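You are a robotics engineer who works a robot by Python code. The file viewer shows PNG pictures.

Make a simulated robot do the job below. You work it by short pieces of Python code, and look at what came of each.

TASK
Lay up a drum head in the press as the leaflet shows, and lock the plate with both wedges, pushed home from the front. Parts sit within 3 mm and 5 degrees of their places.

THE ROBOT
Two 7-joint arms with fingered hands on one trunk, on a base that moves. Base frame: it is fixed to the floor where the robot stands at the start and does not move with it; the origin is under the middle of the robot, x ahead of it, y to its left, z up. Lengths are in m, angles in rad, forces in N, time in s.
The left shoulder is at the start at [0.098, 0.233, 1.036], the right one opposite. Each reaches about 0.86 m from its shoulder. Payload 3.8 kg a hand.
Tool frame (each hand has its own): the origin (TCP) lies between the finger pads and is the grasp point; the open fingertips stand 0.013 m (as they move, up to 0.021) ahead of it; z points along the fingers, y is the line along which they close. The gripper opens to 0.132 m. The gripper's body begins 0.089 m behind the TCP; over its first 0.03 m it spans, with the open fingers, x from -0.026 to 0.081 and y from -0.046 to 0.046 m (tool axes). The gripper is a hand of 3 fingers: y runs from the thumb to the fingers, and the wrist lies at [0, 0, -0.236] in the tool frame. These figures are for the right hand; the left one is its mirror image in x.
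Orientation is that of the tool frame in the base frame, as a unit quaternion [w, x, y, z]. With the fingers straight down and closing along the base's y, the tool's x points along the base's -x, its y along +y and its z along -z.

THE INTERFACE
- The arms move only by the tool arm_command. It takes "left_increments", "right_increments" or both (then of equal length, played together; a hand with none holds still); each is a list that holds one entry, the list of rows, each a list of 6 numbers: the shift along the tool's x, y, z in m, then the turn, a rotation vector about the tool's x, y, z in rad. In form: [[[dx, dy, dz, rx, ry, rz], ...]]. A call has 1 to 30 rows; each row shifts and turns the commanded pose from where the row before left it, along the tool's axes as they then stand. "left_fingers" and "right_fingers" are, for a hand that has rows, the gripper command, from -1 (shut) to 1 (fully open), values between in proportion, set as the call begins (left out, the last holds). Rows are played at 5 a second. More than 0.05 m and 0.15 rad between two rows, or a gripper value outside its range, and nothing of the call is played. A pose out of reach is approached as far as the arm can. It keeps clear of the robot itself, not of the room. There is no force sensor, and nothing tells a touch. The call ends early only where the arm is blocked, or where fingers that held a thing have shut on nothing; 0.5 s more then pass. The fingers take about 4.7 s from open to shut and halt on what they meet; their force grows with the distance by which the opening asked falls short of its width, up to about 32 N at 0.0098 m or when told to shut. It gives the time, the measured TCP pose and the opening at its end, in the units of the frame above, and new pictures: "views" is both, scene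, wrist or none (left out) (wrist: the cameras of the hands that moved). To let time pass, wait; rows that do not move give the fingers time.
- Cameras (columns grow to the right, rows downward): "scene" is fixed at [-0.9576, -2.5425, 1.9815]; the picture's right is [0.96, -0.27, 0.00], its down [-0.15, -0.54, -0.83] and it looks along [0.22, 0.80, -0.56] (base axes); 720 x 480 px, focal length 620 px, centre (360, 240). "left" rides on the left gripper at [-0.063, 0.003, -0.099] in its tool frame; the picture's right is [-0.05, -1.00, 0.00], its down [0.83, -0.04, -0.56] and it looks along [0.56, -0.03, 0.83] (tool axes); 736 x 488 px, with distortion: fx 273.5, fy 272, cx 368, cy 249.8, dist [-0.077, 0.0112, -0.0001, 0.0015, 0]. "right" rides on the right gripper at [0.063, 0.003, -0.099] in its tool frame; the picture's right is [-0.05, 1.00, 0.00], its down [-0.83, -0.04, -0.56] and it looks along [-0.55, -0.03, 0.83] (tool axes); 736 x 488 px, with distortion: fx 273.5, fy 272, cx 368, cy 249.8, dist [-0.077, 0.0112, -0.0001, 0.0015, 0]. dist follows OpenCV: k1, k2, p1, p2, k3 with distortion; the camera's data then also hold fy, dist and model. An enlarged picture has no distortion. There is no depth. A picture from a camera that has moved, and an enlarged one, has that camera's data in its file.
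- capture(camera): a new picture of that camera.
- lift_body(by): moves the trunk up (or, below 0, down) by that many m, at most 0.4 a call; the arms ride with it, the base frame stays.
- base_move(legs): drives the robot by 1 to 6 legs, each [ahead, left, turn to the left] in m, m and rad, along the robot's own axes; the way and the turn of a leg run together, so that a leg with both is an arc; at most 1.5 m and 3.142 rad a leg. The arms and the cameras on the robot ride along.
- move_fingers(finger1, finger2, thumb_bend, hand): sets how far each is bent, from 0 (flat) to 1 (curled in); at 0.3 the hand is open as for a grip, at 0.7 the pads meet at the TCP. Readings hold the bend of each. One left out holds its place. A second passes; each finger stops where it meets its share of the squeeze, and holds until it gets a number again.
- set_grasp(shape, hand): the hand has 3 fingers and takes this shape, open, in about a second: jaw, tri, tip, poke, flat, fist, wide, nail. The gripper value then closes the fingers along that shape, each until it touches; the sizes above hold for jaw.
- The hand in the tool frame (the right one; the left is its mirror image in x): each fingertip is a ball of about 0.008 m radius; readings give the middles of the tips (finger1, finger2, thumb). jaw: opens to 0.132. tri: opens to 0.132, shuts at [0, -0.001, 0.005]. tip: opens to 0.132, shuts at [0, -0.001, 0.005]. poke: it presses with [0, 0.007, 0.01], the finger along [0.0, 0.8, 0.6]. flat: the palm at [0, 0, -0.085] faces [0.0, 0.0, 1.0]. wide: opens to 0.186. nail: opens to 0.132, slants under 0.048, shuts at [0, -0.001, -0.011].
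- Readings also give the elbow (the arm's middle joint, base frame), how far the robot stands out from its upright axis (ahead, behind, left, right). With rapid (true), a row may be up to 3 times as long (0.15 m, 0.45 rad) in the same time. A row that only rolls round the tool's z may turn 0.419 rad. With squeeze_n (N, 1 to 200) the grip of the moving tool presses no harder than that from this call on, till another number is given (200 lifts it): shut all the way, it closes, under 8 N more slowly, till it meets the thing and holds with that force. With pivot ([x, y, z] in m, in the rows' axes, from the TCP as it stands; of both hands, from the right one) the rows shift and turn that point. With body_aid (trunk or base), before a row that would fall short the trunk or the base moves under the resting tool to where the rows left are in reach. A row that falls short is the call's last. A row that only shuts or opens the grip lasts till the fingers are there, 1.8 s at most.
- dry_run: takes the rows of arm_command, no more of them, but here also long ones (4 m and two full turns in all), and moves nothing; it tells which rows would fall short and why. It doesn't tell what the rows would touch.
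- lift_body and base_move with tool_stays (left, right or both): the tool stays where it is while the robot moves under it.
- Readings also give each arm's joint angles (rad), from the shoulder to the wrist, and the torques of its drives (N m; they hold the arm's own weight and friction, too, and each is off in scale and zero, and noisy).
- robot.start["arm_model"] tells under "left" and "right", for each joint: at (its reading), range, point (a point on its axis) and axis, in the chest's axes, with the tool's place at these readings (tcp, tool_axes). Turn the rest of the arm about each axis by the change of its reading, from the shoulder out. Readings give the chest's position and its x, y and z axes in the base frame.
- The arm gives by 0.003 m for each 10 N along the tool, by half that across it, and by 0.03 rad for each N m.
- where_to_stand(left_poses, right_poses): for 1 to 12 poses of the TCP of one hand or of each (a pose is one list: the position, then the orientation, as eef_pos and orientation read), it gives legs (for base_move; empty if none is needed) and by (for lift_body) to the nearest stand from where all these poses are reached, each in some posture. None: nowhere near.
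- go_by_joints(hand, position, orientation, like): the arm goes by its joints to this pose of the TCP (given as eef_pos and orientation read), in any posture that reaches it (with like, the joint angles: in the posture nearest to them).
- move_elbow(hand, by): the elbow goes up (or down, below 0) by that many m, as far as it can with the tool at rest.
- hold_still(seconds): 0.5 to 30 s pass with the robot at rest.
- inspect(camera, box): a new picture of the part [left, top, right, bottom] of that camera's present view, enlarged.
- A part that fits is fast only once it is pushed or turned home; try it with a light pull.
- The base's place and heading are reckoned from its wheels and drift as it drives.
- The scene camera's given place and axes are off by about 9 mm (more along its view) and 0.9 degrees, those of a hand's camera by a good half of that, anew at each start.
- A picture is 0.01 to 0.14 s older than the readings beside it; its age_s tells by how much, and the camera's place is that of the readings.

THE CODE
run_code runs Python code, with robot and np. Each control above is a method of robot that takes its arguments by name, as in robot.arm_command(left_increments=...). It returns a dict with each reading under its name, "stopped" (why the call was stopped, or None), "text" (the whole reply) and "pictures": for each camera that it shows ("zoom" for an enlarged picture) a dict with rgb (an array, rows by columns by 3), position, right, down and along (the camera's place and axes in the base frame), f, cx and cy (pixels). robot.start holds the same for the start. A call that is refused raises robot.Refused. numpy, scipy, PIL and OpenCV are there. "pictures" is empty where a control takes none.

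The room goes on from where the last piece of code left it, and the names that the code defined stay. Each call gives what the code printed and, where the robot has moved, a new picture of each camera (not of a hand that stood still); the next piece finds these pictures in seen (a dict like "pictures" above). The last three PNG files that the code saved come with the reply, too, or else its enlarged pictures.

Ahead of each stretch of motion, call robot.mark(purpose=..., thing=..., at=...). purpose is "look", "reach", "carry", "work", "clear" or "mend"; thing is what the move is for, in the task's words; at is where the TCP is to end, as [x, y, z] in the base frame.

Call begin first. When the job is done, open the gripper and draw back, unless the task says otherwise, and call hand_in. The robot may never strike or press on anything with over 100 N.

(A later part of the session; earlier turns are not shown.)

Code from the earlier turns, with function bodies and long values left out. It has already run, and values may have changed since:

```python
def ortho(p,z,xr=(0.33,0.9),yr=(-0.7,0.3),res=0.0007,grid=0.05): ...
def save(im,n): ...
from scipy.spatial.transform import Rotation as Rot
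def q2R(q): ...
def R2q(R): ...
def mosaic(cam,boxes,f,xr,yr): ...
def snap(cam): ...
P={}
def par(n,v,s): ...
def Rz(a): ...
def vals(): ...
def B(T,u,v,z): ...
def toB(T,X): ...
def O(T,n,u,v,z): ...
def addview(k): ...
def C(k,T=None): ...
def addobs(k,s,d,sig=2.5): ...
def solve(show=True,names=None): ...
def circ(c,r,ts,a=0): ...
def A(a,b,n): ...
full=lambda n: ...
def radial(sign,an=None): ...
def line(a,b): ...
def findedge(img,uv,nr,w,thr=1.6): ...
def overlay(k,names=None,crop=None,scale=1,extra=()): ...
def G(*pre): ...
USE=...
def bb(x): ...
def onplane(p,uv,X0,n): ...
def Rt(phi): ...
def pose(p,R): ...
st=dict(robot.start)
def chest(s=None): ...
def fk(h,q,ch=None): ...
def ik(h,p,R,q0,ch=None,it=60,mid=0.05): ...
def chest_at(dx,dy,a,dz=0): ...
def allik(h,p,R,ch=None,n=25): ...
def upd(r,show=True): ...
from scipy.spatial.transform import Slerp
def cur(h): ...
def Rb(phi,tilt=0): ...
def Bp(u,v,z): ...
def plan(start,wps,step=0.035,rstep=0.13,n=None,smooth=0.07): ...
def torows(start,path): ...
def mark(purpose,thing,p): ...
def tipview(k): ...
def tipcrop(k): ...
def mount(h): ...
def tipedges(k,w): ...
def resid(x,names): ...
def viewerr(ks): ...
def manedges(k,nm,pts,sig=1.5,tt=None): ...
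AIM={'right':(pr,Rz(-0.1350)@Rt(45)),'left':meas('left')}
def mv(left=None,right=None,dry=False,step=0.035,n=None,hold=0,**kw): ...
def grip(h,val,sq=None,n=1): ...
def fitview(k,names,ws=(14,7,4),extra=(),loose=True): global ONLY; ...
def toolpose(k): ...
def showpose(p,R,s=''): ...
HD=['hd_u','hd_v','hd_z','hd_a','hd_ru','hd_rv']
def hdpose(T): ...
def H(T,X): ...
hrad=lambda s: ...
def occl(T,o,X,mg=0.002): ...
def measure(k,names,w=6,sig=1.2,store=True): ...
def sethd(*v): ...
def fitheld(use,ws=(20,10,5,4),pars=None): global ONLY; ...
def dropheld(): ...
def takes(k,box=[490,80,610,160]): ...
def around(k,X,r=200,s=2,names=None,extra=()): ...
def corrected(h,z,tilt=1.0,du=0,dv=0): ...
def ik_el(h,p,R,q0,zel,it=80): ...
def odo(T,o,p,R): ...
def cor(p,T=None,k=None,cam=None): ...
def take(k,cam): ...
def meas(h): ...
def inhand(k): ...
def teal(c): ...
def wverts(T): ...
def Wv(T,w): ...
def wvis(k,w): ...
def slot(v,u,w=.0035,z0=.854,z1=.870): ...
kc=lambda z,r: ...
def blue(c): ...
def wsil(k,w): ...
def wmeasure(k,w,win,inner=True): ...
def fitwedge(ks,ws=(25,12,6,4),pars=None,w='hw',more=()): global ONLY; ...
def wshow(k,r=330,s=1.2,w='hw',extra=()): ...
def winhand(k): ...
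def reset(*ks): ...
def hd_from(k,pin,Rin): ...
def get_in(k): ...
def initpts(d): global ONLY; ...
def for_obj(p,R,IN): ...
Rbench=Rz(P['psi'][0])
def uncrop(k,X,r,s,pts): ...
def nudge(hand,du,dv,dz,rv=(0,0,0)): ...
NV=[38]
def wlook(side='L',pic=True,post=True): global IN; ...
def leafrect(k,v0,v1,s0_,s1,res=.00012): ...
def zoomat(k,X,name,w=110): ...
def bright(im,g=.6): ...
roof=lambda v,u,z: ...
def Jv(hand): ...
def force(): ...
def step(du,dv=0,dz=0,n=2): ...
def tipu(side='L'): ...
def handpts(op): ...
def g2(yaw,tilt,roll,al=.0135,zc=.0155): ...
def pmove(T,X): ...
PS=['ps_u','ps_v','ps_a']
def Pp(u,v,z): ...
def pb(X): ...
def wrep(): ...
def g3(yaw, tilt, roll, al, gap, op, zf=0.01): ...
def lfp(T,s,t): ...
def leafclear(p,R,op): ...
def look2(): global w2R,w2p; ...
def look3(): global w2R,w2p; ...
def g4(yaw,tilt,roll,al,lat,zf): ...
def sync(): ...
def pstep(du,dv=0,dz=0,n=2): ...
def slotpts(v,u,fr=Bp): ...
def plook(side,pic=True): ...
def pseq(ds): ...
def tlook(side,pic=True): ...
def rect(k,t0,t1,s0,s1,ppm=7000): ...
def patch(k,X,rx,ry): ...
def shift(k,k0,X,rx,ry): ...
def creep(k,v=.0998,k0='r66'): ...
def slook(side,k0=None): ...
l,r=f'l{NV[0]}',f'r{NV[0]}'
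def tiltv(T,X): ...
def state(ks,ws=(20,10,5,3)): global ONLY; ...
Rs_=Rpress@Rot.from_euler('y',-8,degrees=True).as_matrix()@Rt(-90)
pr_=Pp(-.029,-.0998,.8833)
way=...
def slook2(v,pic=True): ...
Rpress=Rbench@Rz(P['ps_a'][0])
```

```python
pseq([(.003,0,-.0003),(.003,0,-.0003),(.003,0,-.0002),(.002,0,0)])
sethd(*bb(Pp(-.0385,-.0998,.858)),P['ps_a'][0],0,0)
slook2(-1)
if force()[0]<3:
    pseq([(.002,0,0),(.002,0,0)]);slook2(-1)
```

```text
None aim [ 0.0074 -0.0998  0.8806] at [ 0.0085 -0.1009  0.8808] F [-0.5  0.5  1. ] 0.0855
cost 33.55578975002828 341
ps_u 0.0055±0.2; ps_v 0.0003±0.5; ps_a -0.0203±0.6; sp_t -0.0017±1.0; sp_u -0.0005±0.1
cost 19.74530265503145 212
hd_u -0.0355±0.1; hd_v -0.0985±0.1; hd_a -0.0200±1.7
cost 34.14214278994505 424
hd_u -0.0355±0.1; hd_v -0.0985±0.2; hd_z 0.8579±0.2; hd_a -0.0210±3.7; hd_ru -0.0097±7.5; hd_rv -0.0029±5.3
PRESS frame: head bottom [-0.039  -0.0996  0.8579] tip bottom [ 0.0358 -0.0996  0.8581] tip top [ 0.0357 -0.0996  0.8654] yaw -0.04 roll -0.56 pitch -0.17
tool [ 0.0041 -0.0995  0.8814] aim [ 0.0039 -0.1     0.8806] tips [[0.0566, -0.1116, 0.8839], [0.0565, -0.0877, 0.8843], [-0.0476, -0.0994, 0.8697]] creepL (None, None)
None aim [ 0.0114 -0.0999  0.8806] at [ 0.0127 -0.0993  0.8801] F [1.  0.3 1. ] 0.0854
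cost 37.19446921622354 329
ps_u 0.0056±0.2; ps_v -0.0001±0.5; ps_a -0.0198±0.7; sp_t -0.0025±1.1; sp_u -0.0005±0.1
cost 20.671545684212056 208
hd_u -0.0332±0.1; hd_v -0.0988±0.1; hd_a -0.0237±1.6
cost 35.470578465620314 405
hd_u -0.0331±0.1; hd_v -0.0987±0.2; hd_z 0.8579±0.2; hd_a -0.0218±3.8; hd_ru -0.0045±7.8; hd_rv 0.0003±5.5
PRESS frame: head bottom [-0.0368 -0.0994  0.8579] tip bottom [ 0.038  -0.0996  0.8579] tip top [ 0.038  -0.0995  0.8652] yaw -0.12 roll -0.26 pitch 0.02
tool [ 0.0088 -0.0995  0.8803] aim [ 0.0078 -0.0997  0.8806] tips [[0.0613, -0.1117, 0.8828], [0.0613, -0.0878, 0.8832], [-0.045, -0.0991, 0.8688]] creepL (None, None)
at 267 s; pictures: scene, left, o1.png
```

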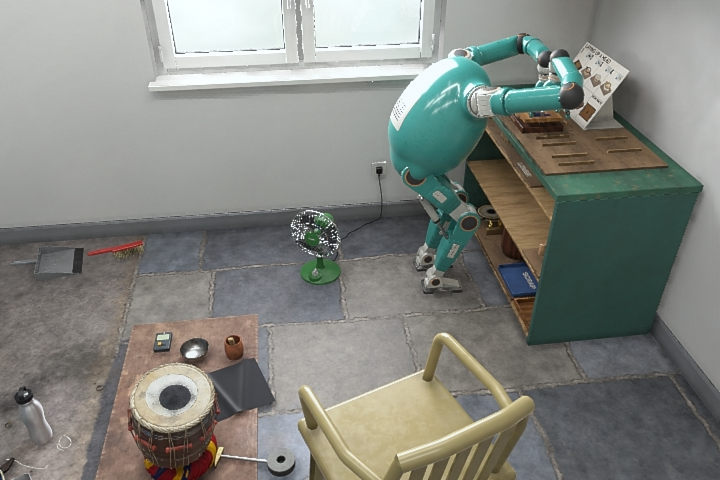

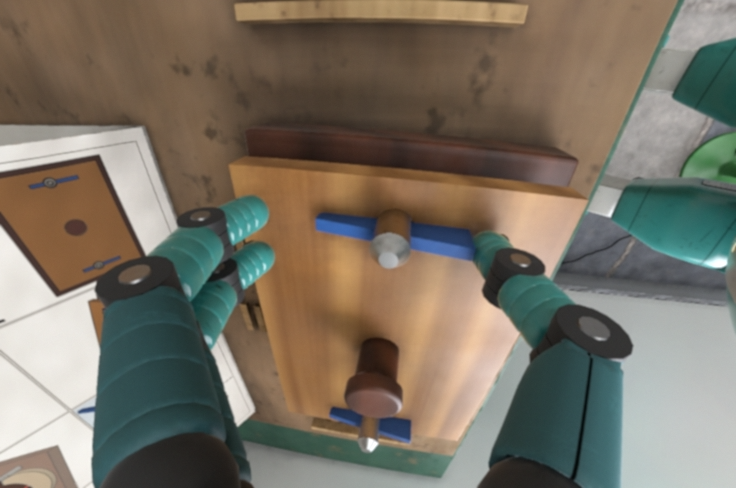

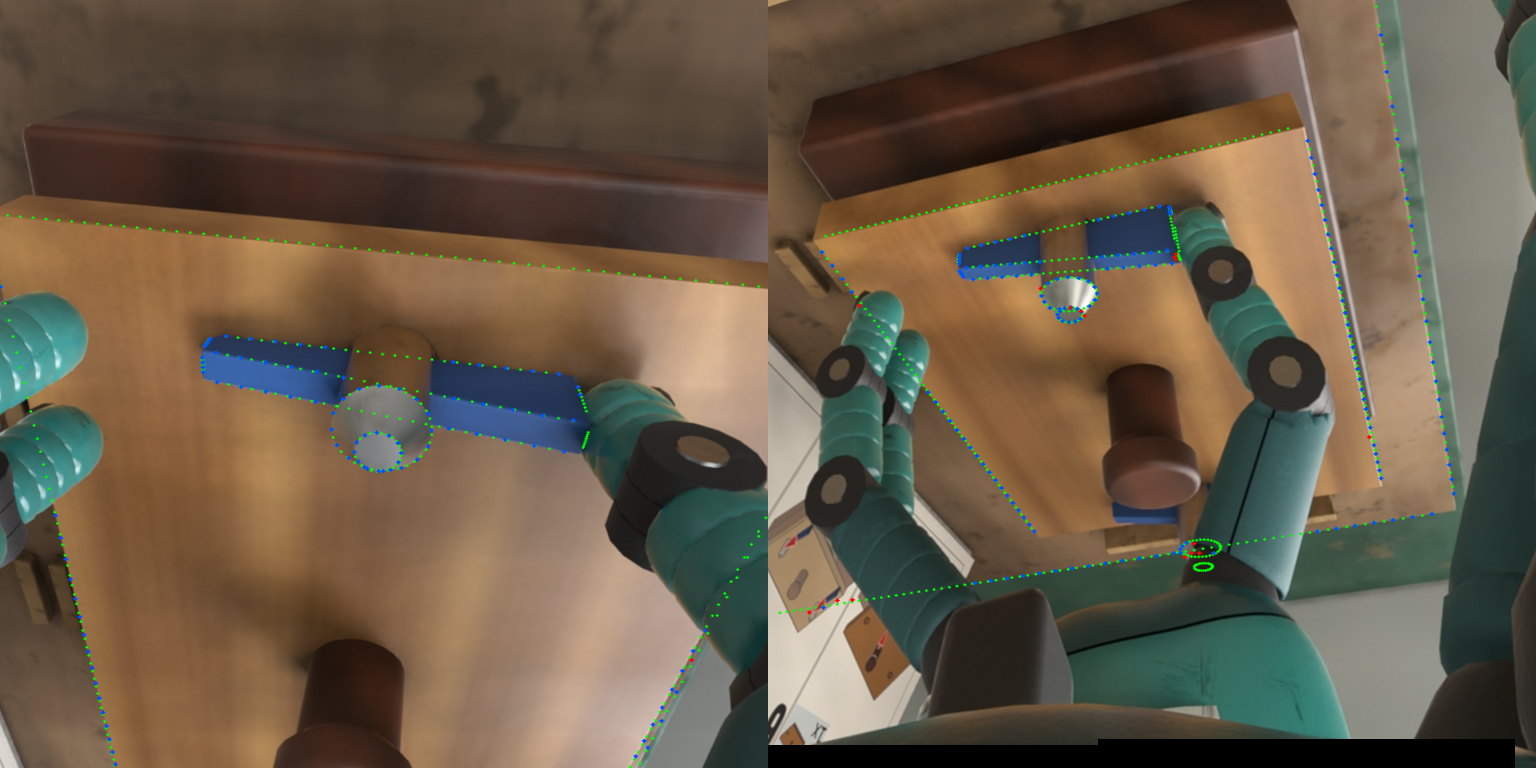

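```python
def leftw(l):
    sv=[P[n][0] for n in HD];sethd(*bb(Pp(-.037,.0996,.858)),P['ps_a'][0],0,0);fitwedge([l],(14,8,4),['hd_u','hd_v','hd_a']);print('LEFT',end=' ');wrep();dropheld();sethd(*sv)
for i in range(93,NV[0]+1): leftw(f'l{i}')
pseq([(.002,0,.0003),(.002,0,.0002),(.002,0,0)]);slook2(-1);leftw(f'l{NV[0]}')
```

```text
cost 69.2268366797184 211
hd_u -0.0261±0.1; hd_v 0.0993±0.3; hd_a -0.0140±6.0
LEFT PRESS frame: head bottom [-0.0336  0.0987  0.858 ] tip bottom [0.0412 0.0991 0.858 ] tip top [0.0412 0.0991 0.8653] yaw 0.33 roll 0.00 pitch 0.00
cost 39.13294823445324 219
hd_u -0.0279±0.1; hd_v 0.0998±0.2; hd_a -0.0136±5.6
LEFT PRESS frame: head bottom [-0.0355  0.0992  0.858 ] tip bottom [0.0393 0.0997 0.858 ] tip top [0.0393 0.0997 0.8653] yaw 0.35 roll 0.00 pitch 0.00
cost 33.67623433663667 215
hd_u -0.0291±0.1; hd_v 0.1005±0.2; hd_a -0.0130±5.7
LEFT PRESS frame: head bottom [-0.0367  0.0998  0.858 ] tip bottom [0.0381 0.1003 0.858 ] tip top [0.0381 0.1003 0.8653] yaw 0.39 roll 0.00 pitch 0.00
cost 20.594514711915892 212
hd_u -0.0292±0.1; hd_v 0.1002±0.3; hd_a -0.0134±5.7
LEFT PRESS frame: head bottom [-0.0368  0.0996  0.858 ] tip bottom [0.038  0.1001 0.858 ] tip top [0.038  0.1001 0.8653] yaw 0.36 roll 0.00 pitch 0.00
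None aim [ 0.0174 -0.1001  0.8811] at [ 0.017  -0.1006  0.8803] F [4.9 0.3 1. ] 0.0889
cost 34.26524155477099 321
ps_u 0.0055±0.2; ps_v 0.0003±0.5; ps_a -0.0191±0.7; sp_t -0.0021±1.0; sp_u -0.0005±0.1
cost 25.547254102196508 204
hd_u -0.0330±0.1; hd_v -0.0984±0.1; hd_a -0.0210±1.6
cost 36.56048336261485 393
hd_u -0.0330±0.1; hd_v -0.0984±0.2; hd_z 0.8579±0.3; hd_a -0.0215±3.8; hd_ru -0.0063±7.8; hd_rv -0.0008±5.5
PRESS frame: head bottom [-0.0367 -0.0995  0.8579] tip bottom [ 0.0381 -0.0996  0.858 ] tip top [ 0.0381 -0.0996  0.8653] yaw -0.14 roll -0.36 pitch -0.05
tool [ 0.0125 -0.0995  0.8804] aim [ 0.0138 -0.1002  0.8811] tips [[0.065, -0.1117, 0.8827], [0.065, -0.0878, 0.8831], [-0.043, -0.099, 0.8685]] creepL (None, None)
cost 26.114554048108506 210
hd_u -0.0293±0.1; hd_v 0.1004±0.3; hd_a -0.0111±5.8
LEFT PRESS frame: head bottom [-0.0367  0.0994  0.858 ] tip bottom [0.0381 0.1    0.858 ] tip top [0.0381 0.1    0.8653] yaw 0.46 roll 0.00 pitch 0.00
at 268 s; pictures: scene, left, o1.png
```

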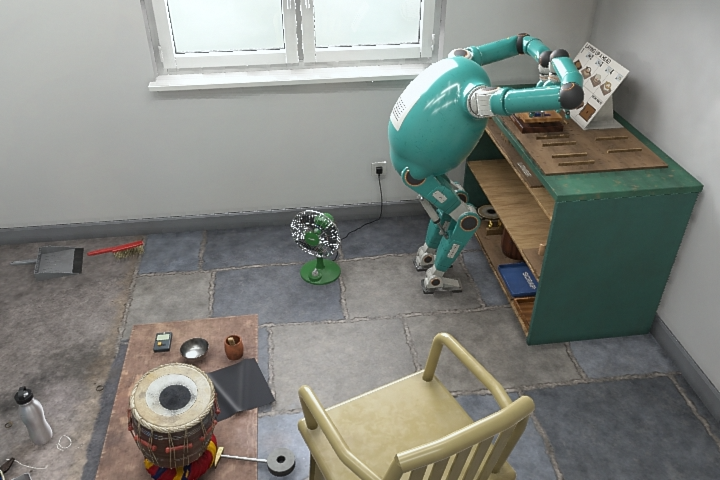

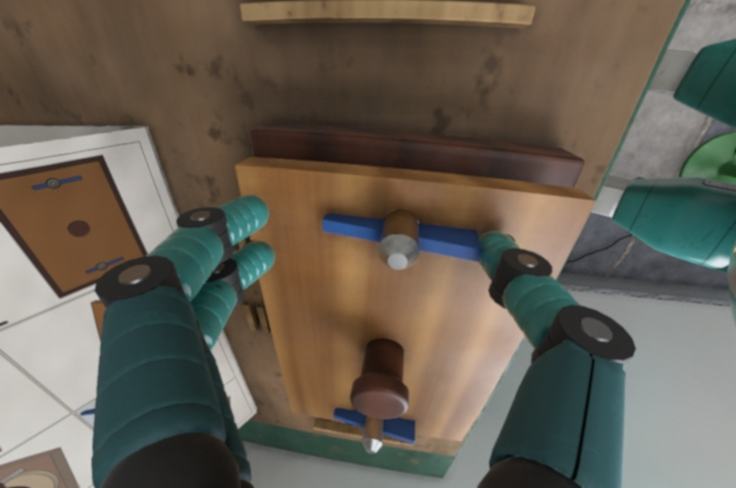

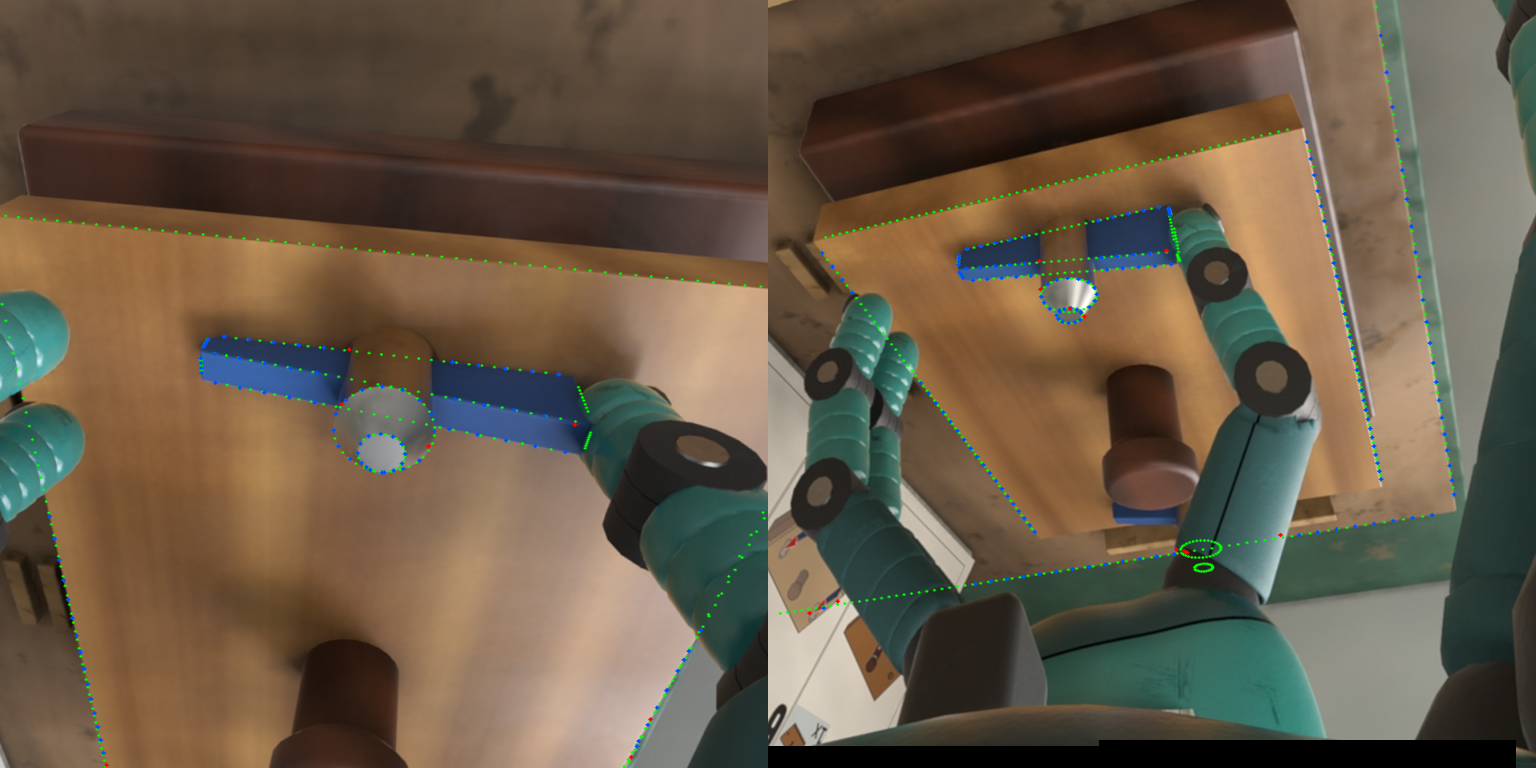

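```python
Rpress=Rbench@Rz(P['ps_a'][0]);Rc=Rpress@Rot.from_euler('x',4,degrees=True).as_matrix()@Rt(0);R0=AIM['left'][1]
Rm=Slerp([0,1],Rot.from_matrix([R0,Rc]))([.08,.55]).as_matrix()
way=[(Pp(.002,-.0998,.882),R0,.008),(Pp(-.004,-.0998,.918),Rm[0],.02),(Pp(-.02,-.0995,.922),Rm[1],.03),(Pp(-.031,-.099,.908),Rc,.03),(Pp(-.0305,-.099,.880),Rc,.012)]
for p,R in plan(AIM['left'],way): showpose(p,R)
mv(left=way,dry=True)
```

```text
[ 0.0145 -0.0999  0.8816] yaw -91.61 z [ 0.1422 -0.0003 -0.9898]
 [ 0.0091 -0.0997  0.8844] yaw -91.13 z [ 0.1419  0.0006 -0.9899]
 [ 0.004  -0.0995  0.8953] yaw -88.88 z [ 0.1404  0.0046 -0.9901]
 [ 0.0005 -0.0994  0.91  ] yaw -84.71 z [ 0.1373  0.012  -0.9905]
 [-0.0024 -0.0993  0.9175] yaw -78.71 z [ 0.1318  0.0222 -0.991 ]
 [-0.0051 -0.0992  0.9192] yaw -71.62 z [ 0.1241  0.0334 -0.9917]
 [-0.0079 -0.0991  0.9199] yaw -64.38 z [ 0.1148  0.0439 -0.9924]
 [-0.0106 -0.099   0.9206] yaw -57.13 z [ 0.1042  0.053  -0.9931]
 [-0.0133 -0.0989  0.9212] yaw -49.89 z [ 0.0926  0.0608 -0.9938]
 [-0.0158 -0.0988  0.9212] yaw -42.65 z [ 0.0801  0.067  -0.9945]
 [-0.018  -0.0986  0.9197] yaw -35.42 z [ 0.0669  0.0716 -0.9952]
 [-0.02   -0.0985  0.9173] yaw -28.20 z [ 0.0532  0.0745 -0.9958]
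 [-0.022  -0.0984  0.9148] yaw -20.97 z [ 0.0392  0.0757 -0.9964]
 [-0.0239 -0.0983  0.9123] yaw -13.77 z [ 0.0253  0.0751 -0.9969]
 [-0.0257 -0.0982  0.9094] yaw -6.93 z [ 0.0122  0.0728 -0.9973]
 [-0.0269 -0.0981  0.9035] yaw -2.40 z [ 0.0037  0.0705 -0.9975]
 [-0.0271 -0.0981  0.8934] yaw -1.18 z [ 0.0015  0.0698 -0.9976]
 [-0.0269 -0.0981  0.8845] yaw -1.10 z [ 0.0013  0.0697 -0.9976]
 [-0.0268 -0.0981  0.88  ] yaw -1.09 z [ 0.0013  0.0697 -0.9976]
19 every row is in reach
left fingertips at the last pose, as now bent (base frame): [[0.509, -0.186, 0.879], [0.485, -0.182, 0.879], [0.48, -0.291, 0.872]]
at 268 s; pictures: scene
```

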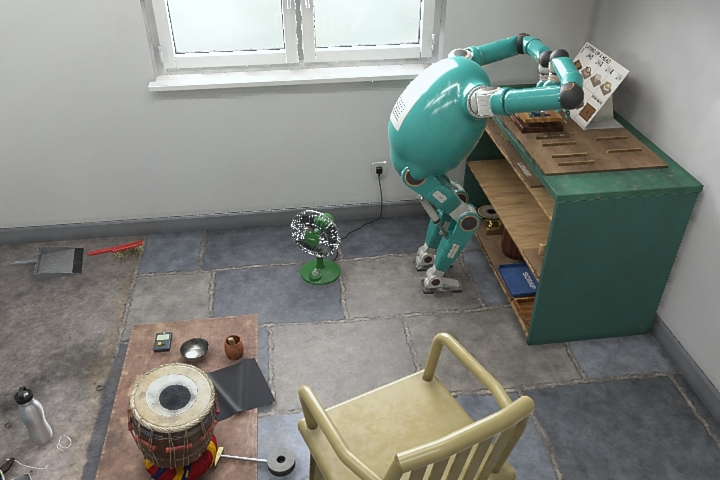

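```python
mark('reach','second wedge',Pp(-.028,-.099,.875))
path=plan(AIM['left'],way)
upd(robot.arm_command(left_increments=[torows(AIM['left'],path[:3])]),False)
r_=upd(robot.arm_command(left_increments=[torows(path[2],path[3:])],left_fingers=0.022/0.093-1));AIM['left']=path[-1]
P['sp_t'][0]=0;P['sp_u'][0]=-.0005
for n,v in zip(PS,(.0056,.0003,-.0198)):P[n][0]=v
sethd(*bb(Pp(-.0368,-.0995,.858)),P['ps_a'][0],0,0)
tlook('R');winhand(f'l{NV[0]}')
```

```text
stopped: None clock 272.6
left B [-0.0255 -0.1002  0.8805] yaw-ps -1.15 z [ 0.0002  0.0661 -0.9978] w 0.0214 [0.63, 0.63, 0.64] q [2.288, 0.761, -1.333, 1.957, -1.302, 1.606, 0.108]
right B [-0.0431 -0.2743  0.9388] yaw-ps 72.79 z [ 0.0039 -0.0046 -1.    ] w 0.1319 [0.3, 0.3, 0.29] q [2.25, 1.388, -1.18, 2.257, -1.119, 1.669, 1.719]
base [0.0936, -0.1824, -0.14] chest [0.1442, -0.1896, 1.0258]
cost 13.038090510521867 112
hd_u -0.0333±0.1; hd_v -0.0981±0.9; hd_a -0.0246±7.0; hd_ru 0.0085±47.5
PRESS frame: head bottom [-0.0369 -0.0991  0.8582] tip bottom [ 0.0379 -0.0995  0.8582] tip top [ 0.0379 -0.0996  0.8654] yaw -0.27 roll 0.49 pitch 0.00
tool [-0.031  -0.0989  0.8813] aim [-0.0305 -0.099   0.88  ] thumb [-0.0312 -0.1193  0.8752] F [-0.5  0.7  0.9]
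wedge in hand [ 0.0058 -0.0017  0.023 ] axis [-1.     -0.0047 -0.0034] up [ 0.0031  0.0559 -0.9984]
tips in wedge frame [[0.0171, 0.0204, 0.0187], [-0.006, 0.0193, 0.0197], [0.0058, -0.0199, 0.0171]]
at 273 s; pictures: scene, left, o1.png
```

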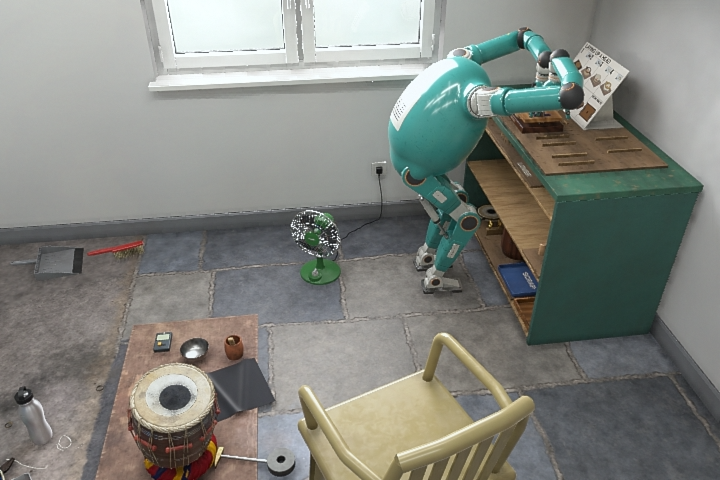

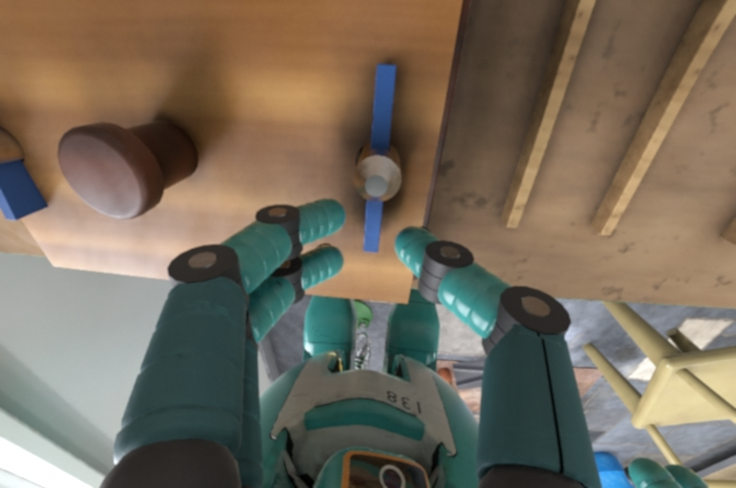

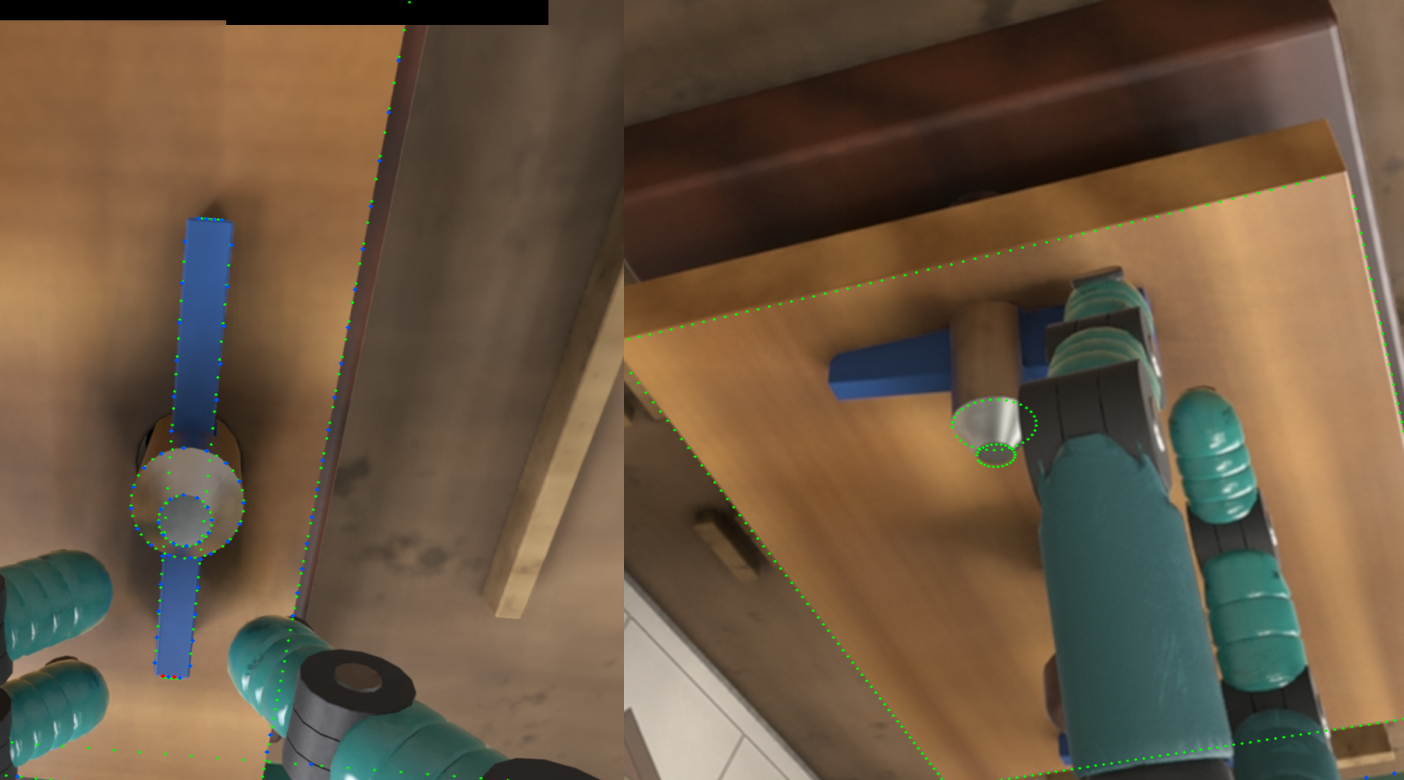

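```python
sync()
pseq([(.001,0,-.002),(.002,0,-.003),(.0012,0,-.0016)]);TQ0=np.array(st['left_joint torques'])
mark('work','second wedge',Pp(-.029,-.099,.874))
a=nudge('left',0,0,-.0008);a0=AIM['left']
r_=upd(robot.arm_command(left_increments=[torows(a0,[a0,a0,a,a,a])],left_fingers=-1,squeeze_n=14),False);AIM['left']=a
print(r_['stopped'],st['left_width'],st['left_fingertips'],force())
tlook('R');winhand(f'l{NV[0]}')
pseq([(-.0011,0,0)]*2+[(0,0,0)]*5);tlook('R');winhand(f'l{NV[0]}')
```

```text
None aim [-0.0232 -0.0981  0.8747] at [-0.0197 -0.0998  0.8726] F [-0.6  0.4  0.1] 0.0214
None 0.0019 [[-0.0125, 0.0095, 0.0057], [0.013, 0.0099, 0.0048], [-0.0002, -0.0098, 0.0039]] [ 0.2 -0.6  3.5]
cost 13.82557661117957 101
hd_u -0.0334±0.1; hd_v -0.0982±0.9; hd_a -0.0398±7.2; hd_ru 0.0071±47.9
PRESS frame: head bottom [-0.0371 -0.0993  0.8582] tip bottom [ 0.0377 -0.1008  0.8582] tip top [ 0.0377 -0.1008  0.8654] yaw -1.15 roll 0.41 pitch 0.00
tool [-0.0267 -0.1     0.8726] aim [-0.0268 -0.0989  0.8739] thumb [-0.0265 -0.1095  0.8681] F [ 0.2 -0.6  3.5]
wedge in hand [ 0.0103 -0.0002  0.0144] axis [-0.9998 -0.0193 -0.0033] up [ 0.0022  0.0562 -0.9984]
tips in wedge frame [[0.0227, 0.0096, 0.0092], [-0.0028, 0.0095, 0.0102], [0.0108, -0.01, 0.01]]
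None aim [-0.0254 -0.098   0.8739] at [-0.0215 -0.0994  0.8726] F [-2.4  1.4  1. ] 0.0019
cost 12.145886127908378 99
hd_u -0.0336±0.1; hd_v -0.0981±0.9; hd_a -0.0416±7.2; hd_ru 0.0033±48.1
PRESS frame: head bottom [-0.0373 -0.0992  0.8582] tip bottom [ 0.0375 -0.1008  0.8582] tip top [ 0.0375 -0.1008  0.8655] yaw -1.25 roll 0.19 pitch 0.00
tool [-0.0271 -0.0997  0.8723] aim [-0.029  -0.0989  0.8739] thumb [-0.0269 -0.1092  0.8678] F [-2.4  1.4  1. ]
wedge in hand [ 0.0101 -0.0004  0.0142] axis [-0.9998 -0.0221 -0.0031] up [ 0.0018  0.0593 -0.9982]
tips in wedge frame [[0.022, 0.009, 0.0097], [-0.0031, 0.0096, 0.01], [0.0106, -0.0098, 0.0097]]
at 277 s; pictures: scene, left, o1.png
```

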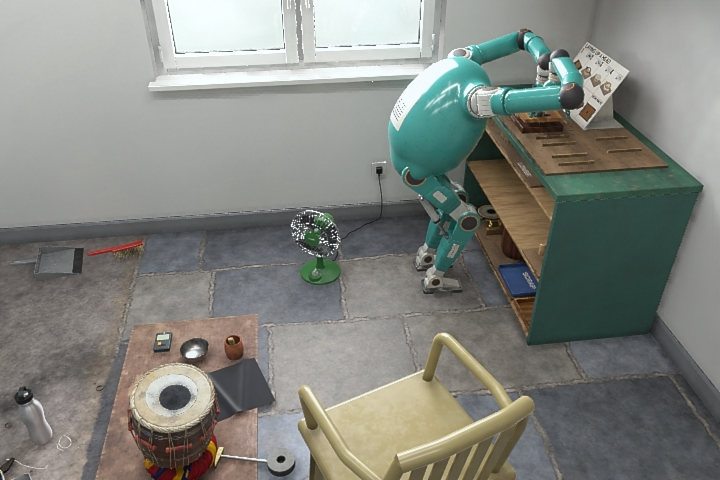

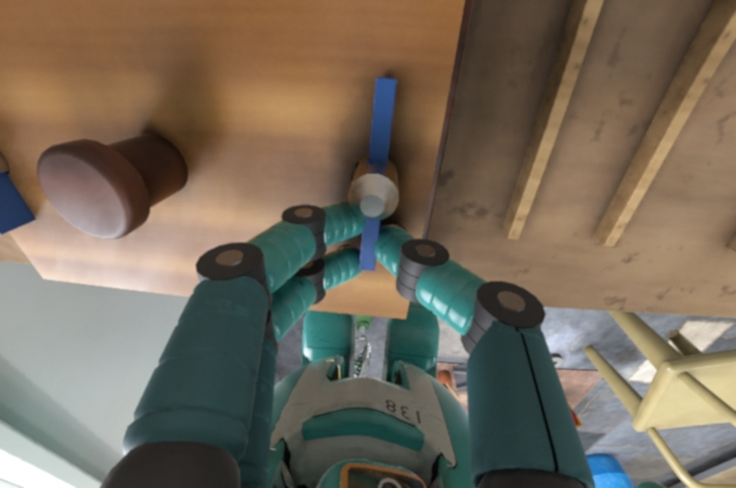

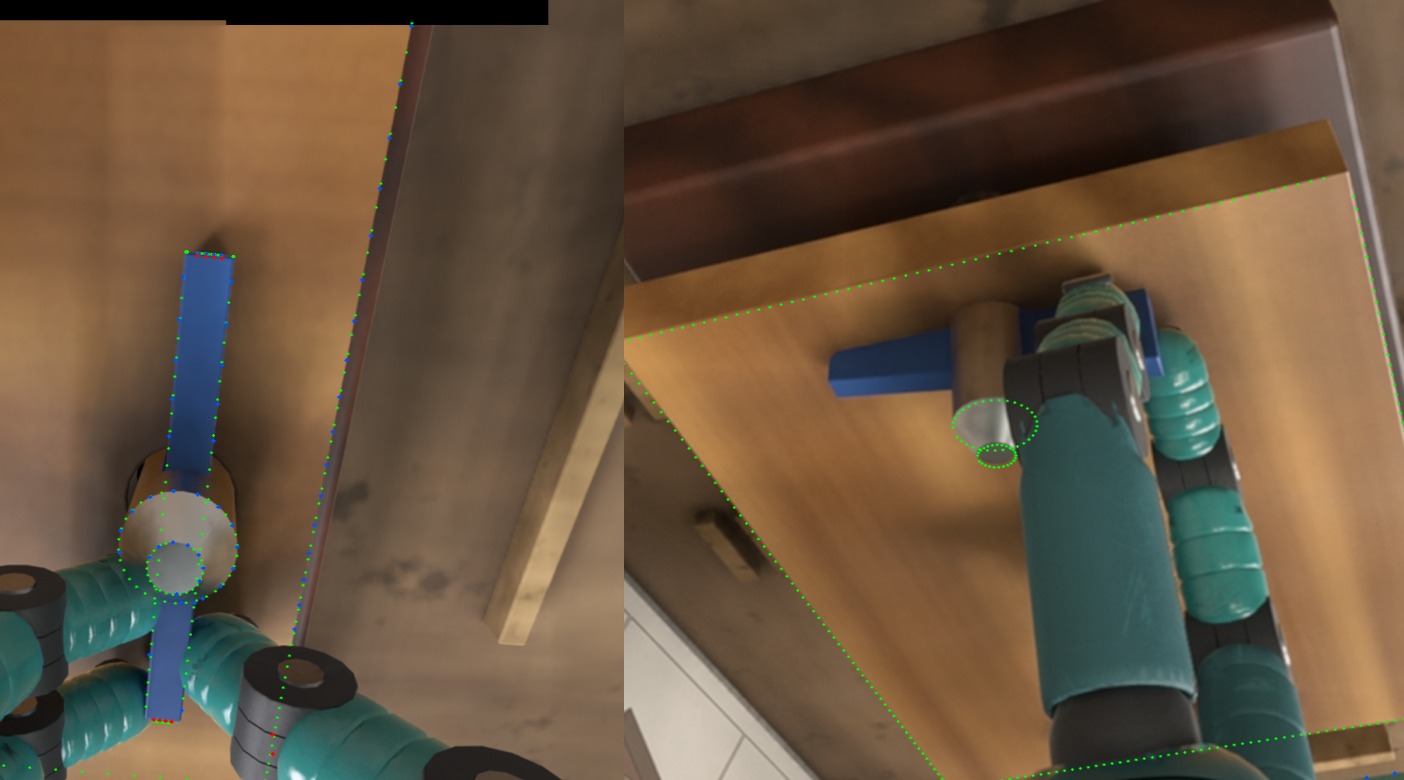

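```python
pseq([(-.0003,-.0003,-.0007),(-.0003,-.0002,-.0007),(0,0,0)]);tlook('R');winhand(f'l{NV[0]}')
```

```text
None aim [-0.026  -0.0985  0.8725] at [-0.0223 -0.0984  0.8713] F [-0.5  0.1 -1.2] 0.0022
cost 14.507103636209786 102
hd_u -0.0357±0.1; hd_v -0.0975±0.9; hd_a -0.0526±7.2; hd_ru 0.0017±47.9
PRESS frame: head bottom [-0.0393 -0.0986  0.8582] tip bottom [ 0.0354 -0.101   0.8582] tip top [ 0.0354 -0.101   0.8655] yaw -1.88 roll 0.10 pitch 0.00
tool [-0.0291 -0.0993  0.8722] aim [-0.0296 -0.0994  0.8725] thumb [-0.0292 -0.1079  0.8672] F [-0.5  0.1 -1.2]
wedge in hand [ 0.0102 -0.0001  0.014 ] axis [-0.9995 -0.0319 -0.0037] up [ 0.0018  0.062  -0.9981]
tips in wedge frame [[0.022, 0.009, 0.0096], [-0.0026, 0.0098, 0.01], [0.0104, -0.009, 0.009]]
at 278 s; pictures: scene, o1.png
```

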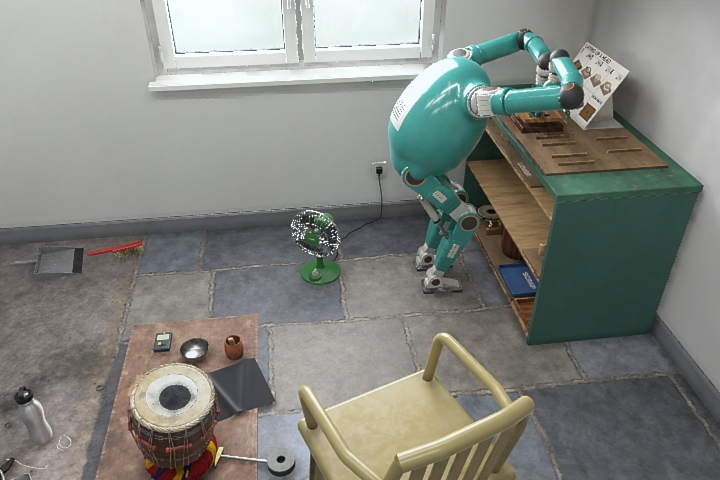

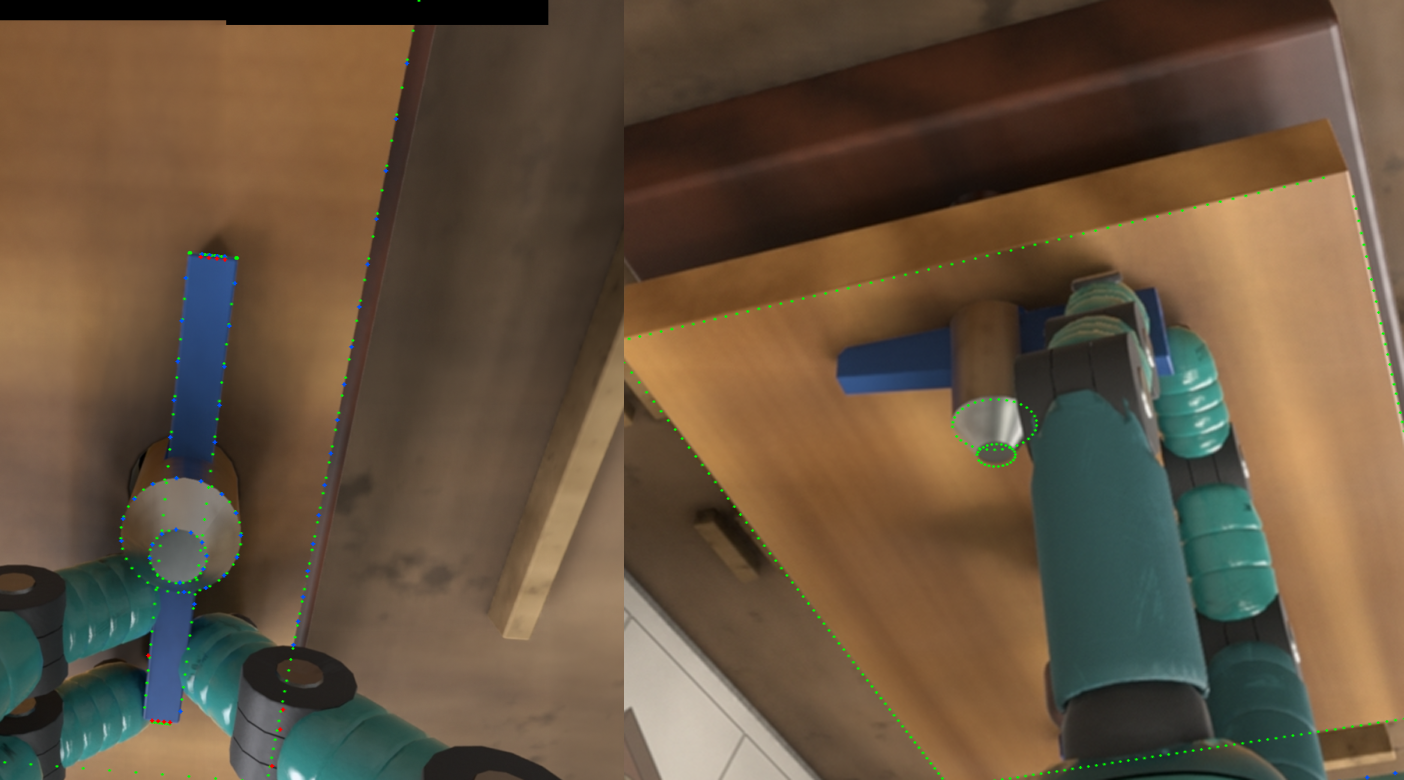

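```python
a=nudge('left',-.0055,-.0006,.0006,(0,0,.025))
mark('work','second wedge',Pp(-.040,-.0998,.873))
mv(left=[(a[0],a[1],.004)],n=2);sethd(*bb(Pp(-.0445,-.0995,.858)),P['ps_a'][0]-.008,0,0);tlook('R',False)
for i in range(2):
    if force()[0]<-2.5: break
    pseq([(-.0015,0,0)]*2);P['hd_u'][0]-=.003;tlook('R')
winhand(f'l{NV[0]}')
```

```text
stopped: None clock 278.8
left B [-0.0285 -0.1013  0.8725] yaw-ps 0.01 z [-0.0004  0.0661 -0.9978] w 0.0021 [0.69, 0.69, 0.69] q [2.278, 0.754, -1.342, 1.969, -1.319, 1.593, 0.145]
right B [-0.0432 -0.2743  0.9388] yaw-ps 72.79 z [ 0.0039 -0.0046 -1.    ] w 0.1319 [0.3, 0.3, 0.29] q [2.25, 1.388, -1.18, 2.257, -1.119, 1.669, 1.719]
base [0.0936, -0.1824, -0.14] chest [0.1442, -0.1896, 1.0258]
left 3 rows; err mm [ 2.4  0.1 -0.6] mrad [ 1.7 -2.8 -3.3] elbow [-0.0115  0.1797  1.1131] tips [[-0.012, 0.0087, 0.0049], [0.0125, 0.0103, 0.0047], [0.0001, -0.0089, 0.0044]]
cost 13.240748503448462 99
hd_u -0.0399±0.1; hd_v -0.0983±0.9; hd_a -0.0328±7.2; hd_ru 0.0046±48.3
PRESS frame: head bottom [-0.0435 -0.0995  0.8582] tip bottom [ 0.0313 -0.1004  0.8582] tip top [ 0.0313 -0.1005  0.8655] yaw -0.74 roll 0.26 pitch 0.00
tool [-0.0333 -0.1002  0.8721] aim [-0.0351 -0.1001  0.8731] thumb [-0.0332 -0.1088  0.8671] F [-1.1 -0.7  0.2]
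None aim [-0.0345 -0.099   0.8731] at [-0.0316 -0.099   0.873 ] F [-0.9 -0.   2.5] 0.0021
cost 15.41331857657928 101
hd_u -0.0426±0.1; hd_v -0.0982±0.9; hd_a -0.0329±7.2; hd_ru 0.0061±48.0
PRESS frame: head bottom [-0.0463 -0.0994  0.8582] tip bottom [ 0.0285 -0.1004  0.8582] tip top [ 0.0285 -0.1004  0.8654] yaw -0.75 roll 0.35 pitch 0.00
tool [-0.036  -0.1001  0.8723] aim [-0.0381 -0.1001  0.8731] thumb [-0.0359 -0.1087  0.8673] F [-0.9 -0.   2.5]
None aim [-0.0375 -0.099   0.8731] at [-0.0357 -0.1005  0.8738] F [-0.9 -0.8  0.5] 0.0026
cost 18.320450144357746 108
hd_u -0.0463±0.1; hd_v -0.0989±0.9; hd_a -0.0179±7.2; hd_ru 0.0087±48.1
PRESS frame: head bottom [-0.0499 -0.1002  0.8582] tip bottom [ 0.0249 -0.1001  0.8582] tip top [ 0.0249 -0.1001  0.8655] yaw 0.11 roll 0.50 pitch 0.00
tool [-0.0397 -0.1008  0.8724] aim [-0.0411 -0.1001  0.8731] thumb [-0.0396 -0.1094  0.8674] F [-0.9 -0.8  0.5]
wedge in hand [ 0.0103 -0.0001  0.0142] axis [-0.9998 -0.0206 -0.0015] up [ 0.0004  0.0566 -0.9984]
tips in wedge frame [[0.0221, 0.0087, 0.0098], [-0.0024, 0.0098, 0.0101], [0.0104, -0.0091, 0.0093]]
at 280 s; pictures: scene, left, o1.png
```

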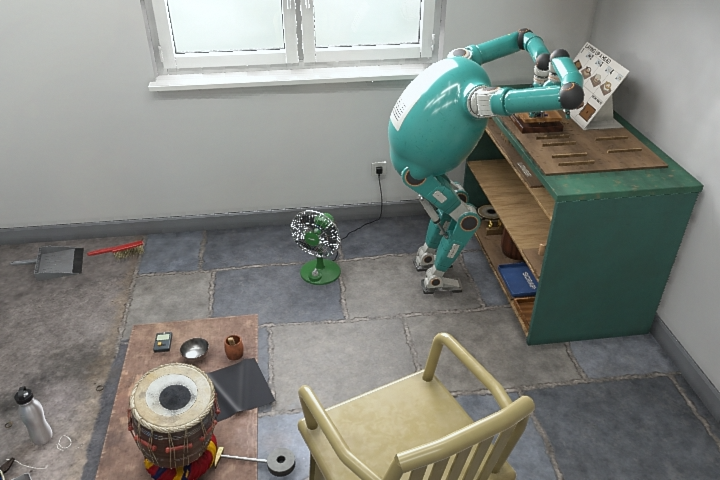

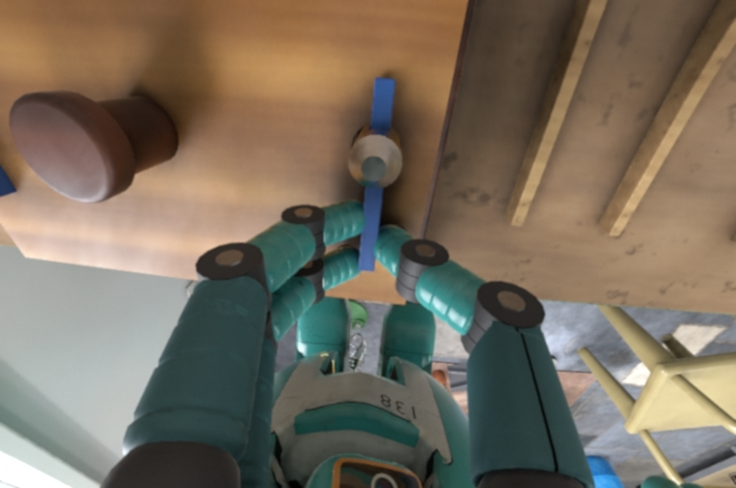

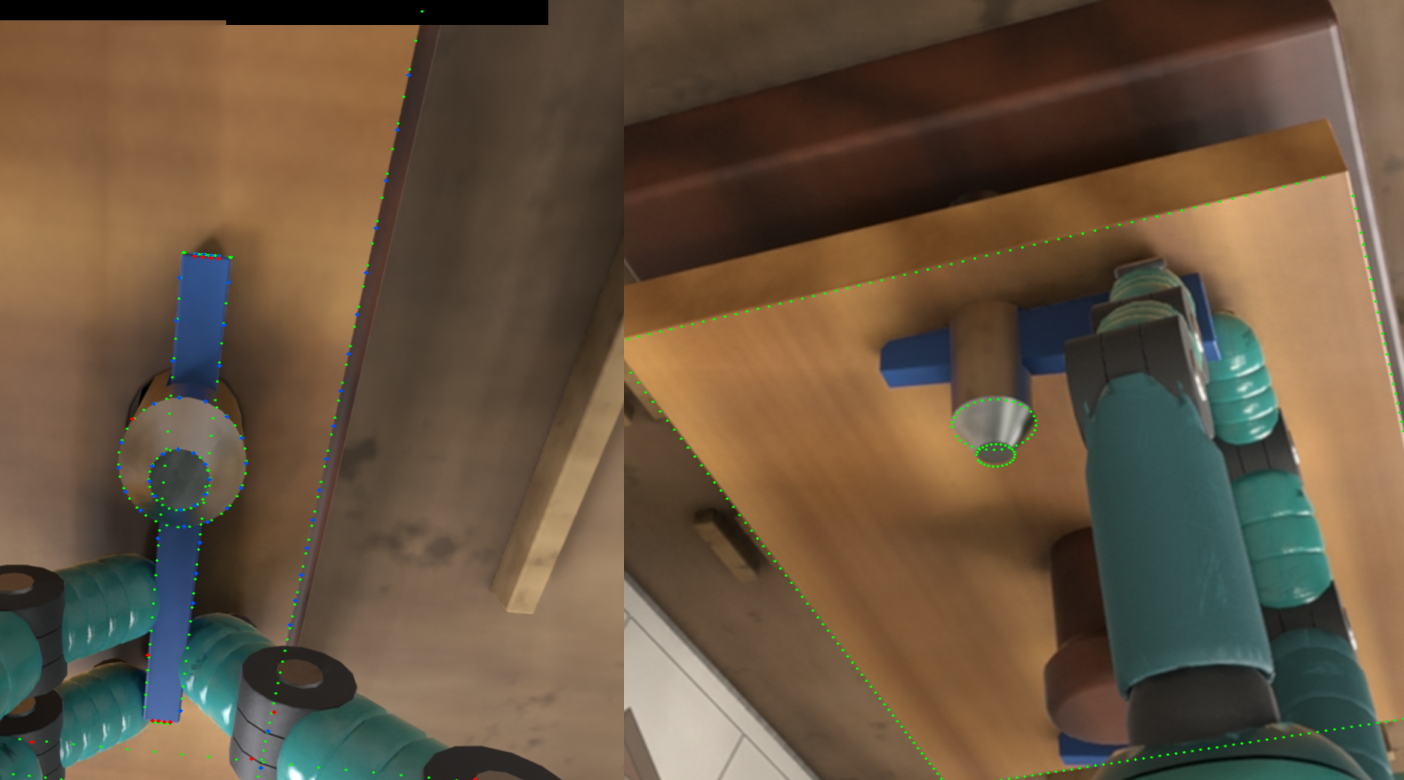

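```python
sync()
mark('work','second wedge',Pp(-.034,-.0998,.873))
pseq([(.003,.0004,0),(.0028,.0004,0.0004),(0,.001,.002),(0,.001,.002),(.002,0,0),(.002,0,0),(0,0,0)])
sethd(*bb(Pp(-.044,-.098,.858)),P['ps_a'][0]-.03,0,0);tlook('R');winhand(f'l{NV[0]}')
```

```text
None aim [-0.0262 -0.0971  0.8768] at [-0.028  -0.0972  0.8744] F [5.9 2.6 5.9] 0.0024
cost 20.058148761286695 106
hd_u -0.0413±0.1; hd_v -0.0973±0.9; hd_a -0.0496±7.1; hd_ru -0.0158±47.1
PRESS frame: head bottom [-0.045  -0.0985  0.8582] tip bottom [ 0.0298 -0.1007  0.8583] tip top [ 0.0298 -0.1006  0.8655] yaw -1.71 roll -0.90 pitch 0.00
tool [-0.0336 -0.0985  0.8744] aim [-0.0299 -0.098   0.8768] thumb [-0.0336 -0.1078  0.8693] F [5.9 2.6 5.9]
wedge in hand [ 0.0114 -0.0008  0.0161] axis [-0.9989 -0.0467 -0.004 ] up [ 0.0002  0.0814 -0.9967]
tips in wedge frame [[0.0232, 0.0086, 0.0121], [-0.0016, 0.0101, 0.0123], [0.0117, -0.0092, 0.011]]
at 282 s; pictures: scene, left, o1.png
```

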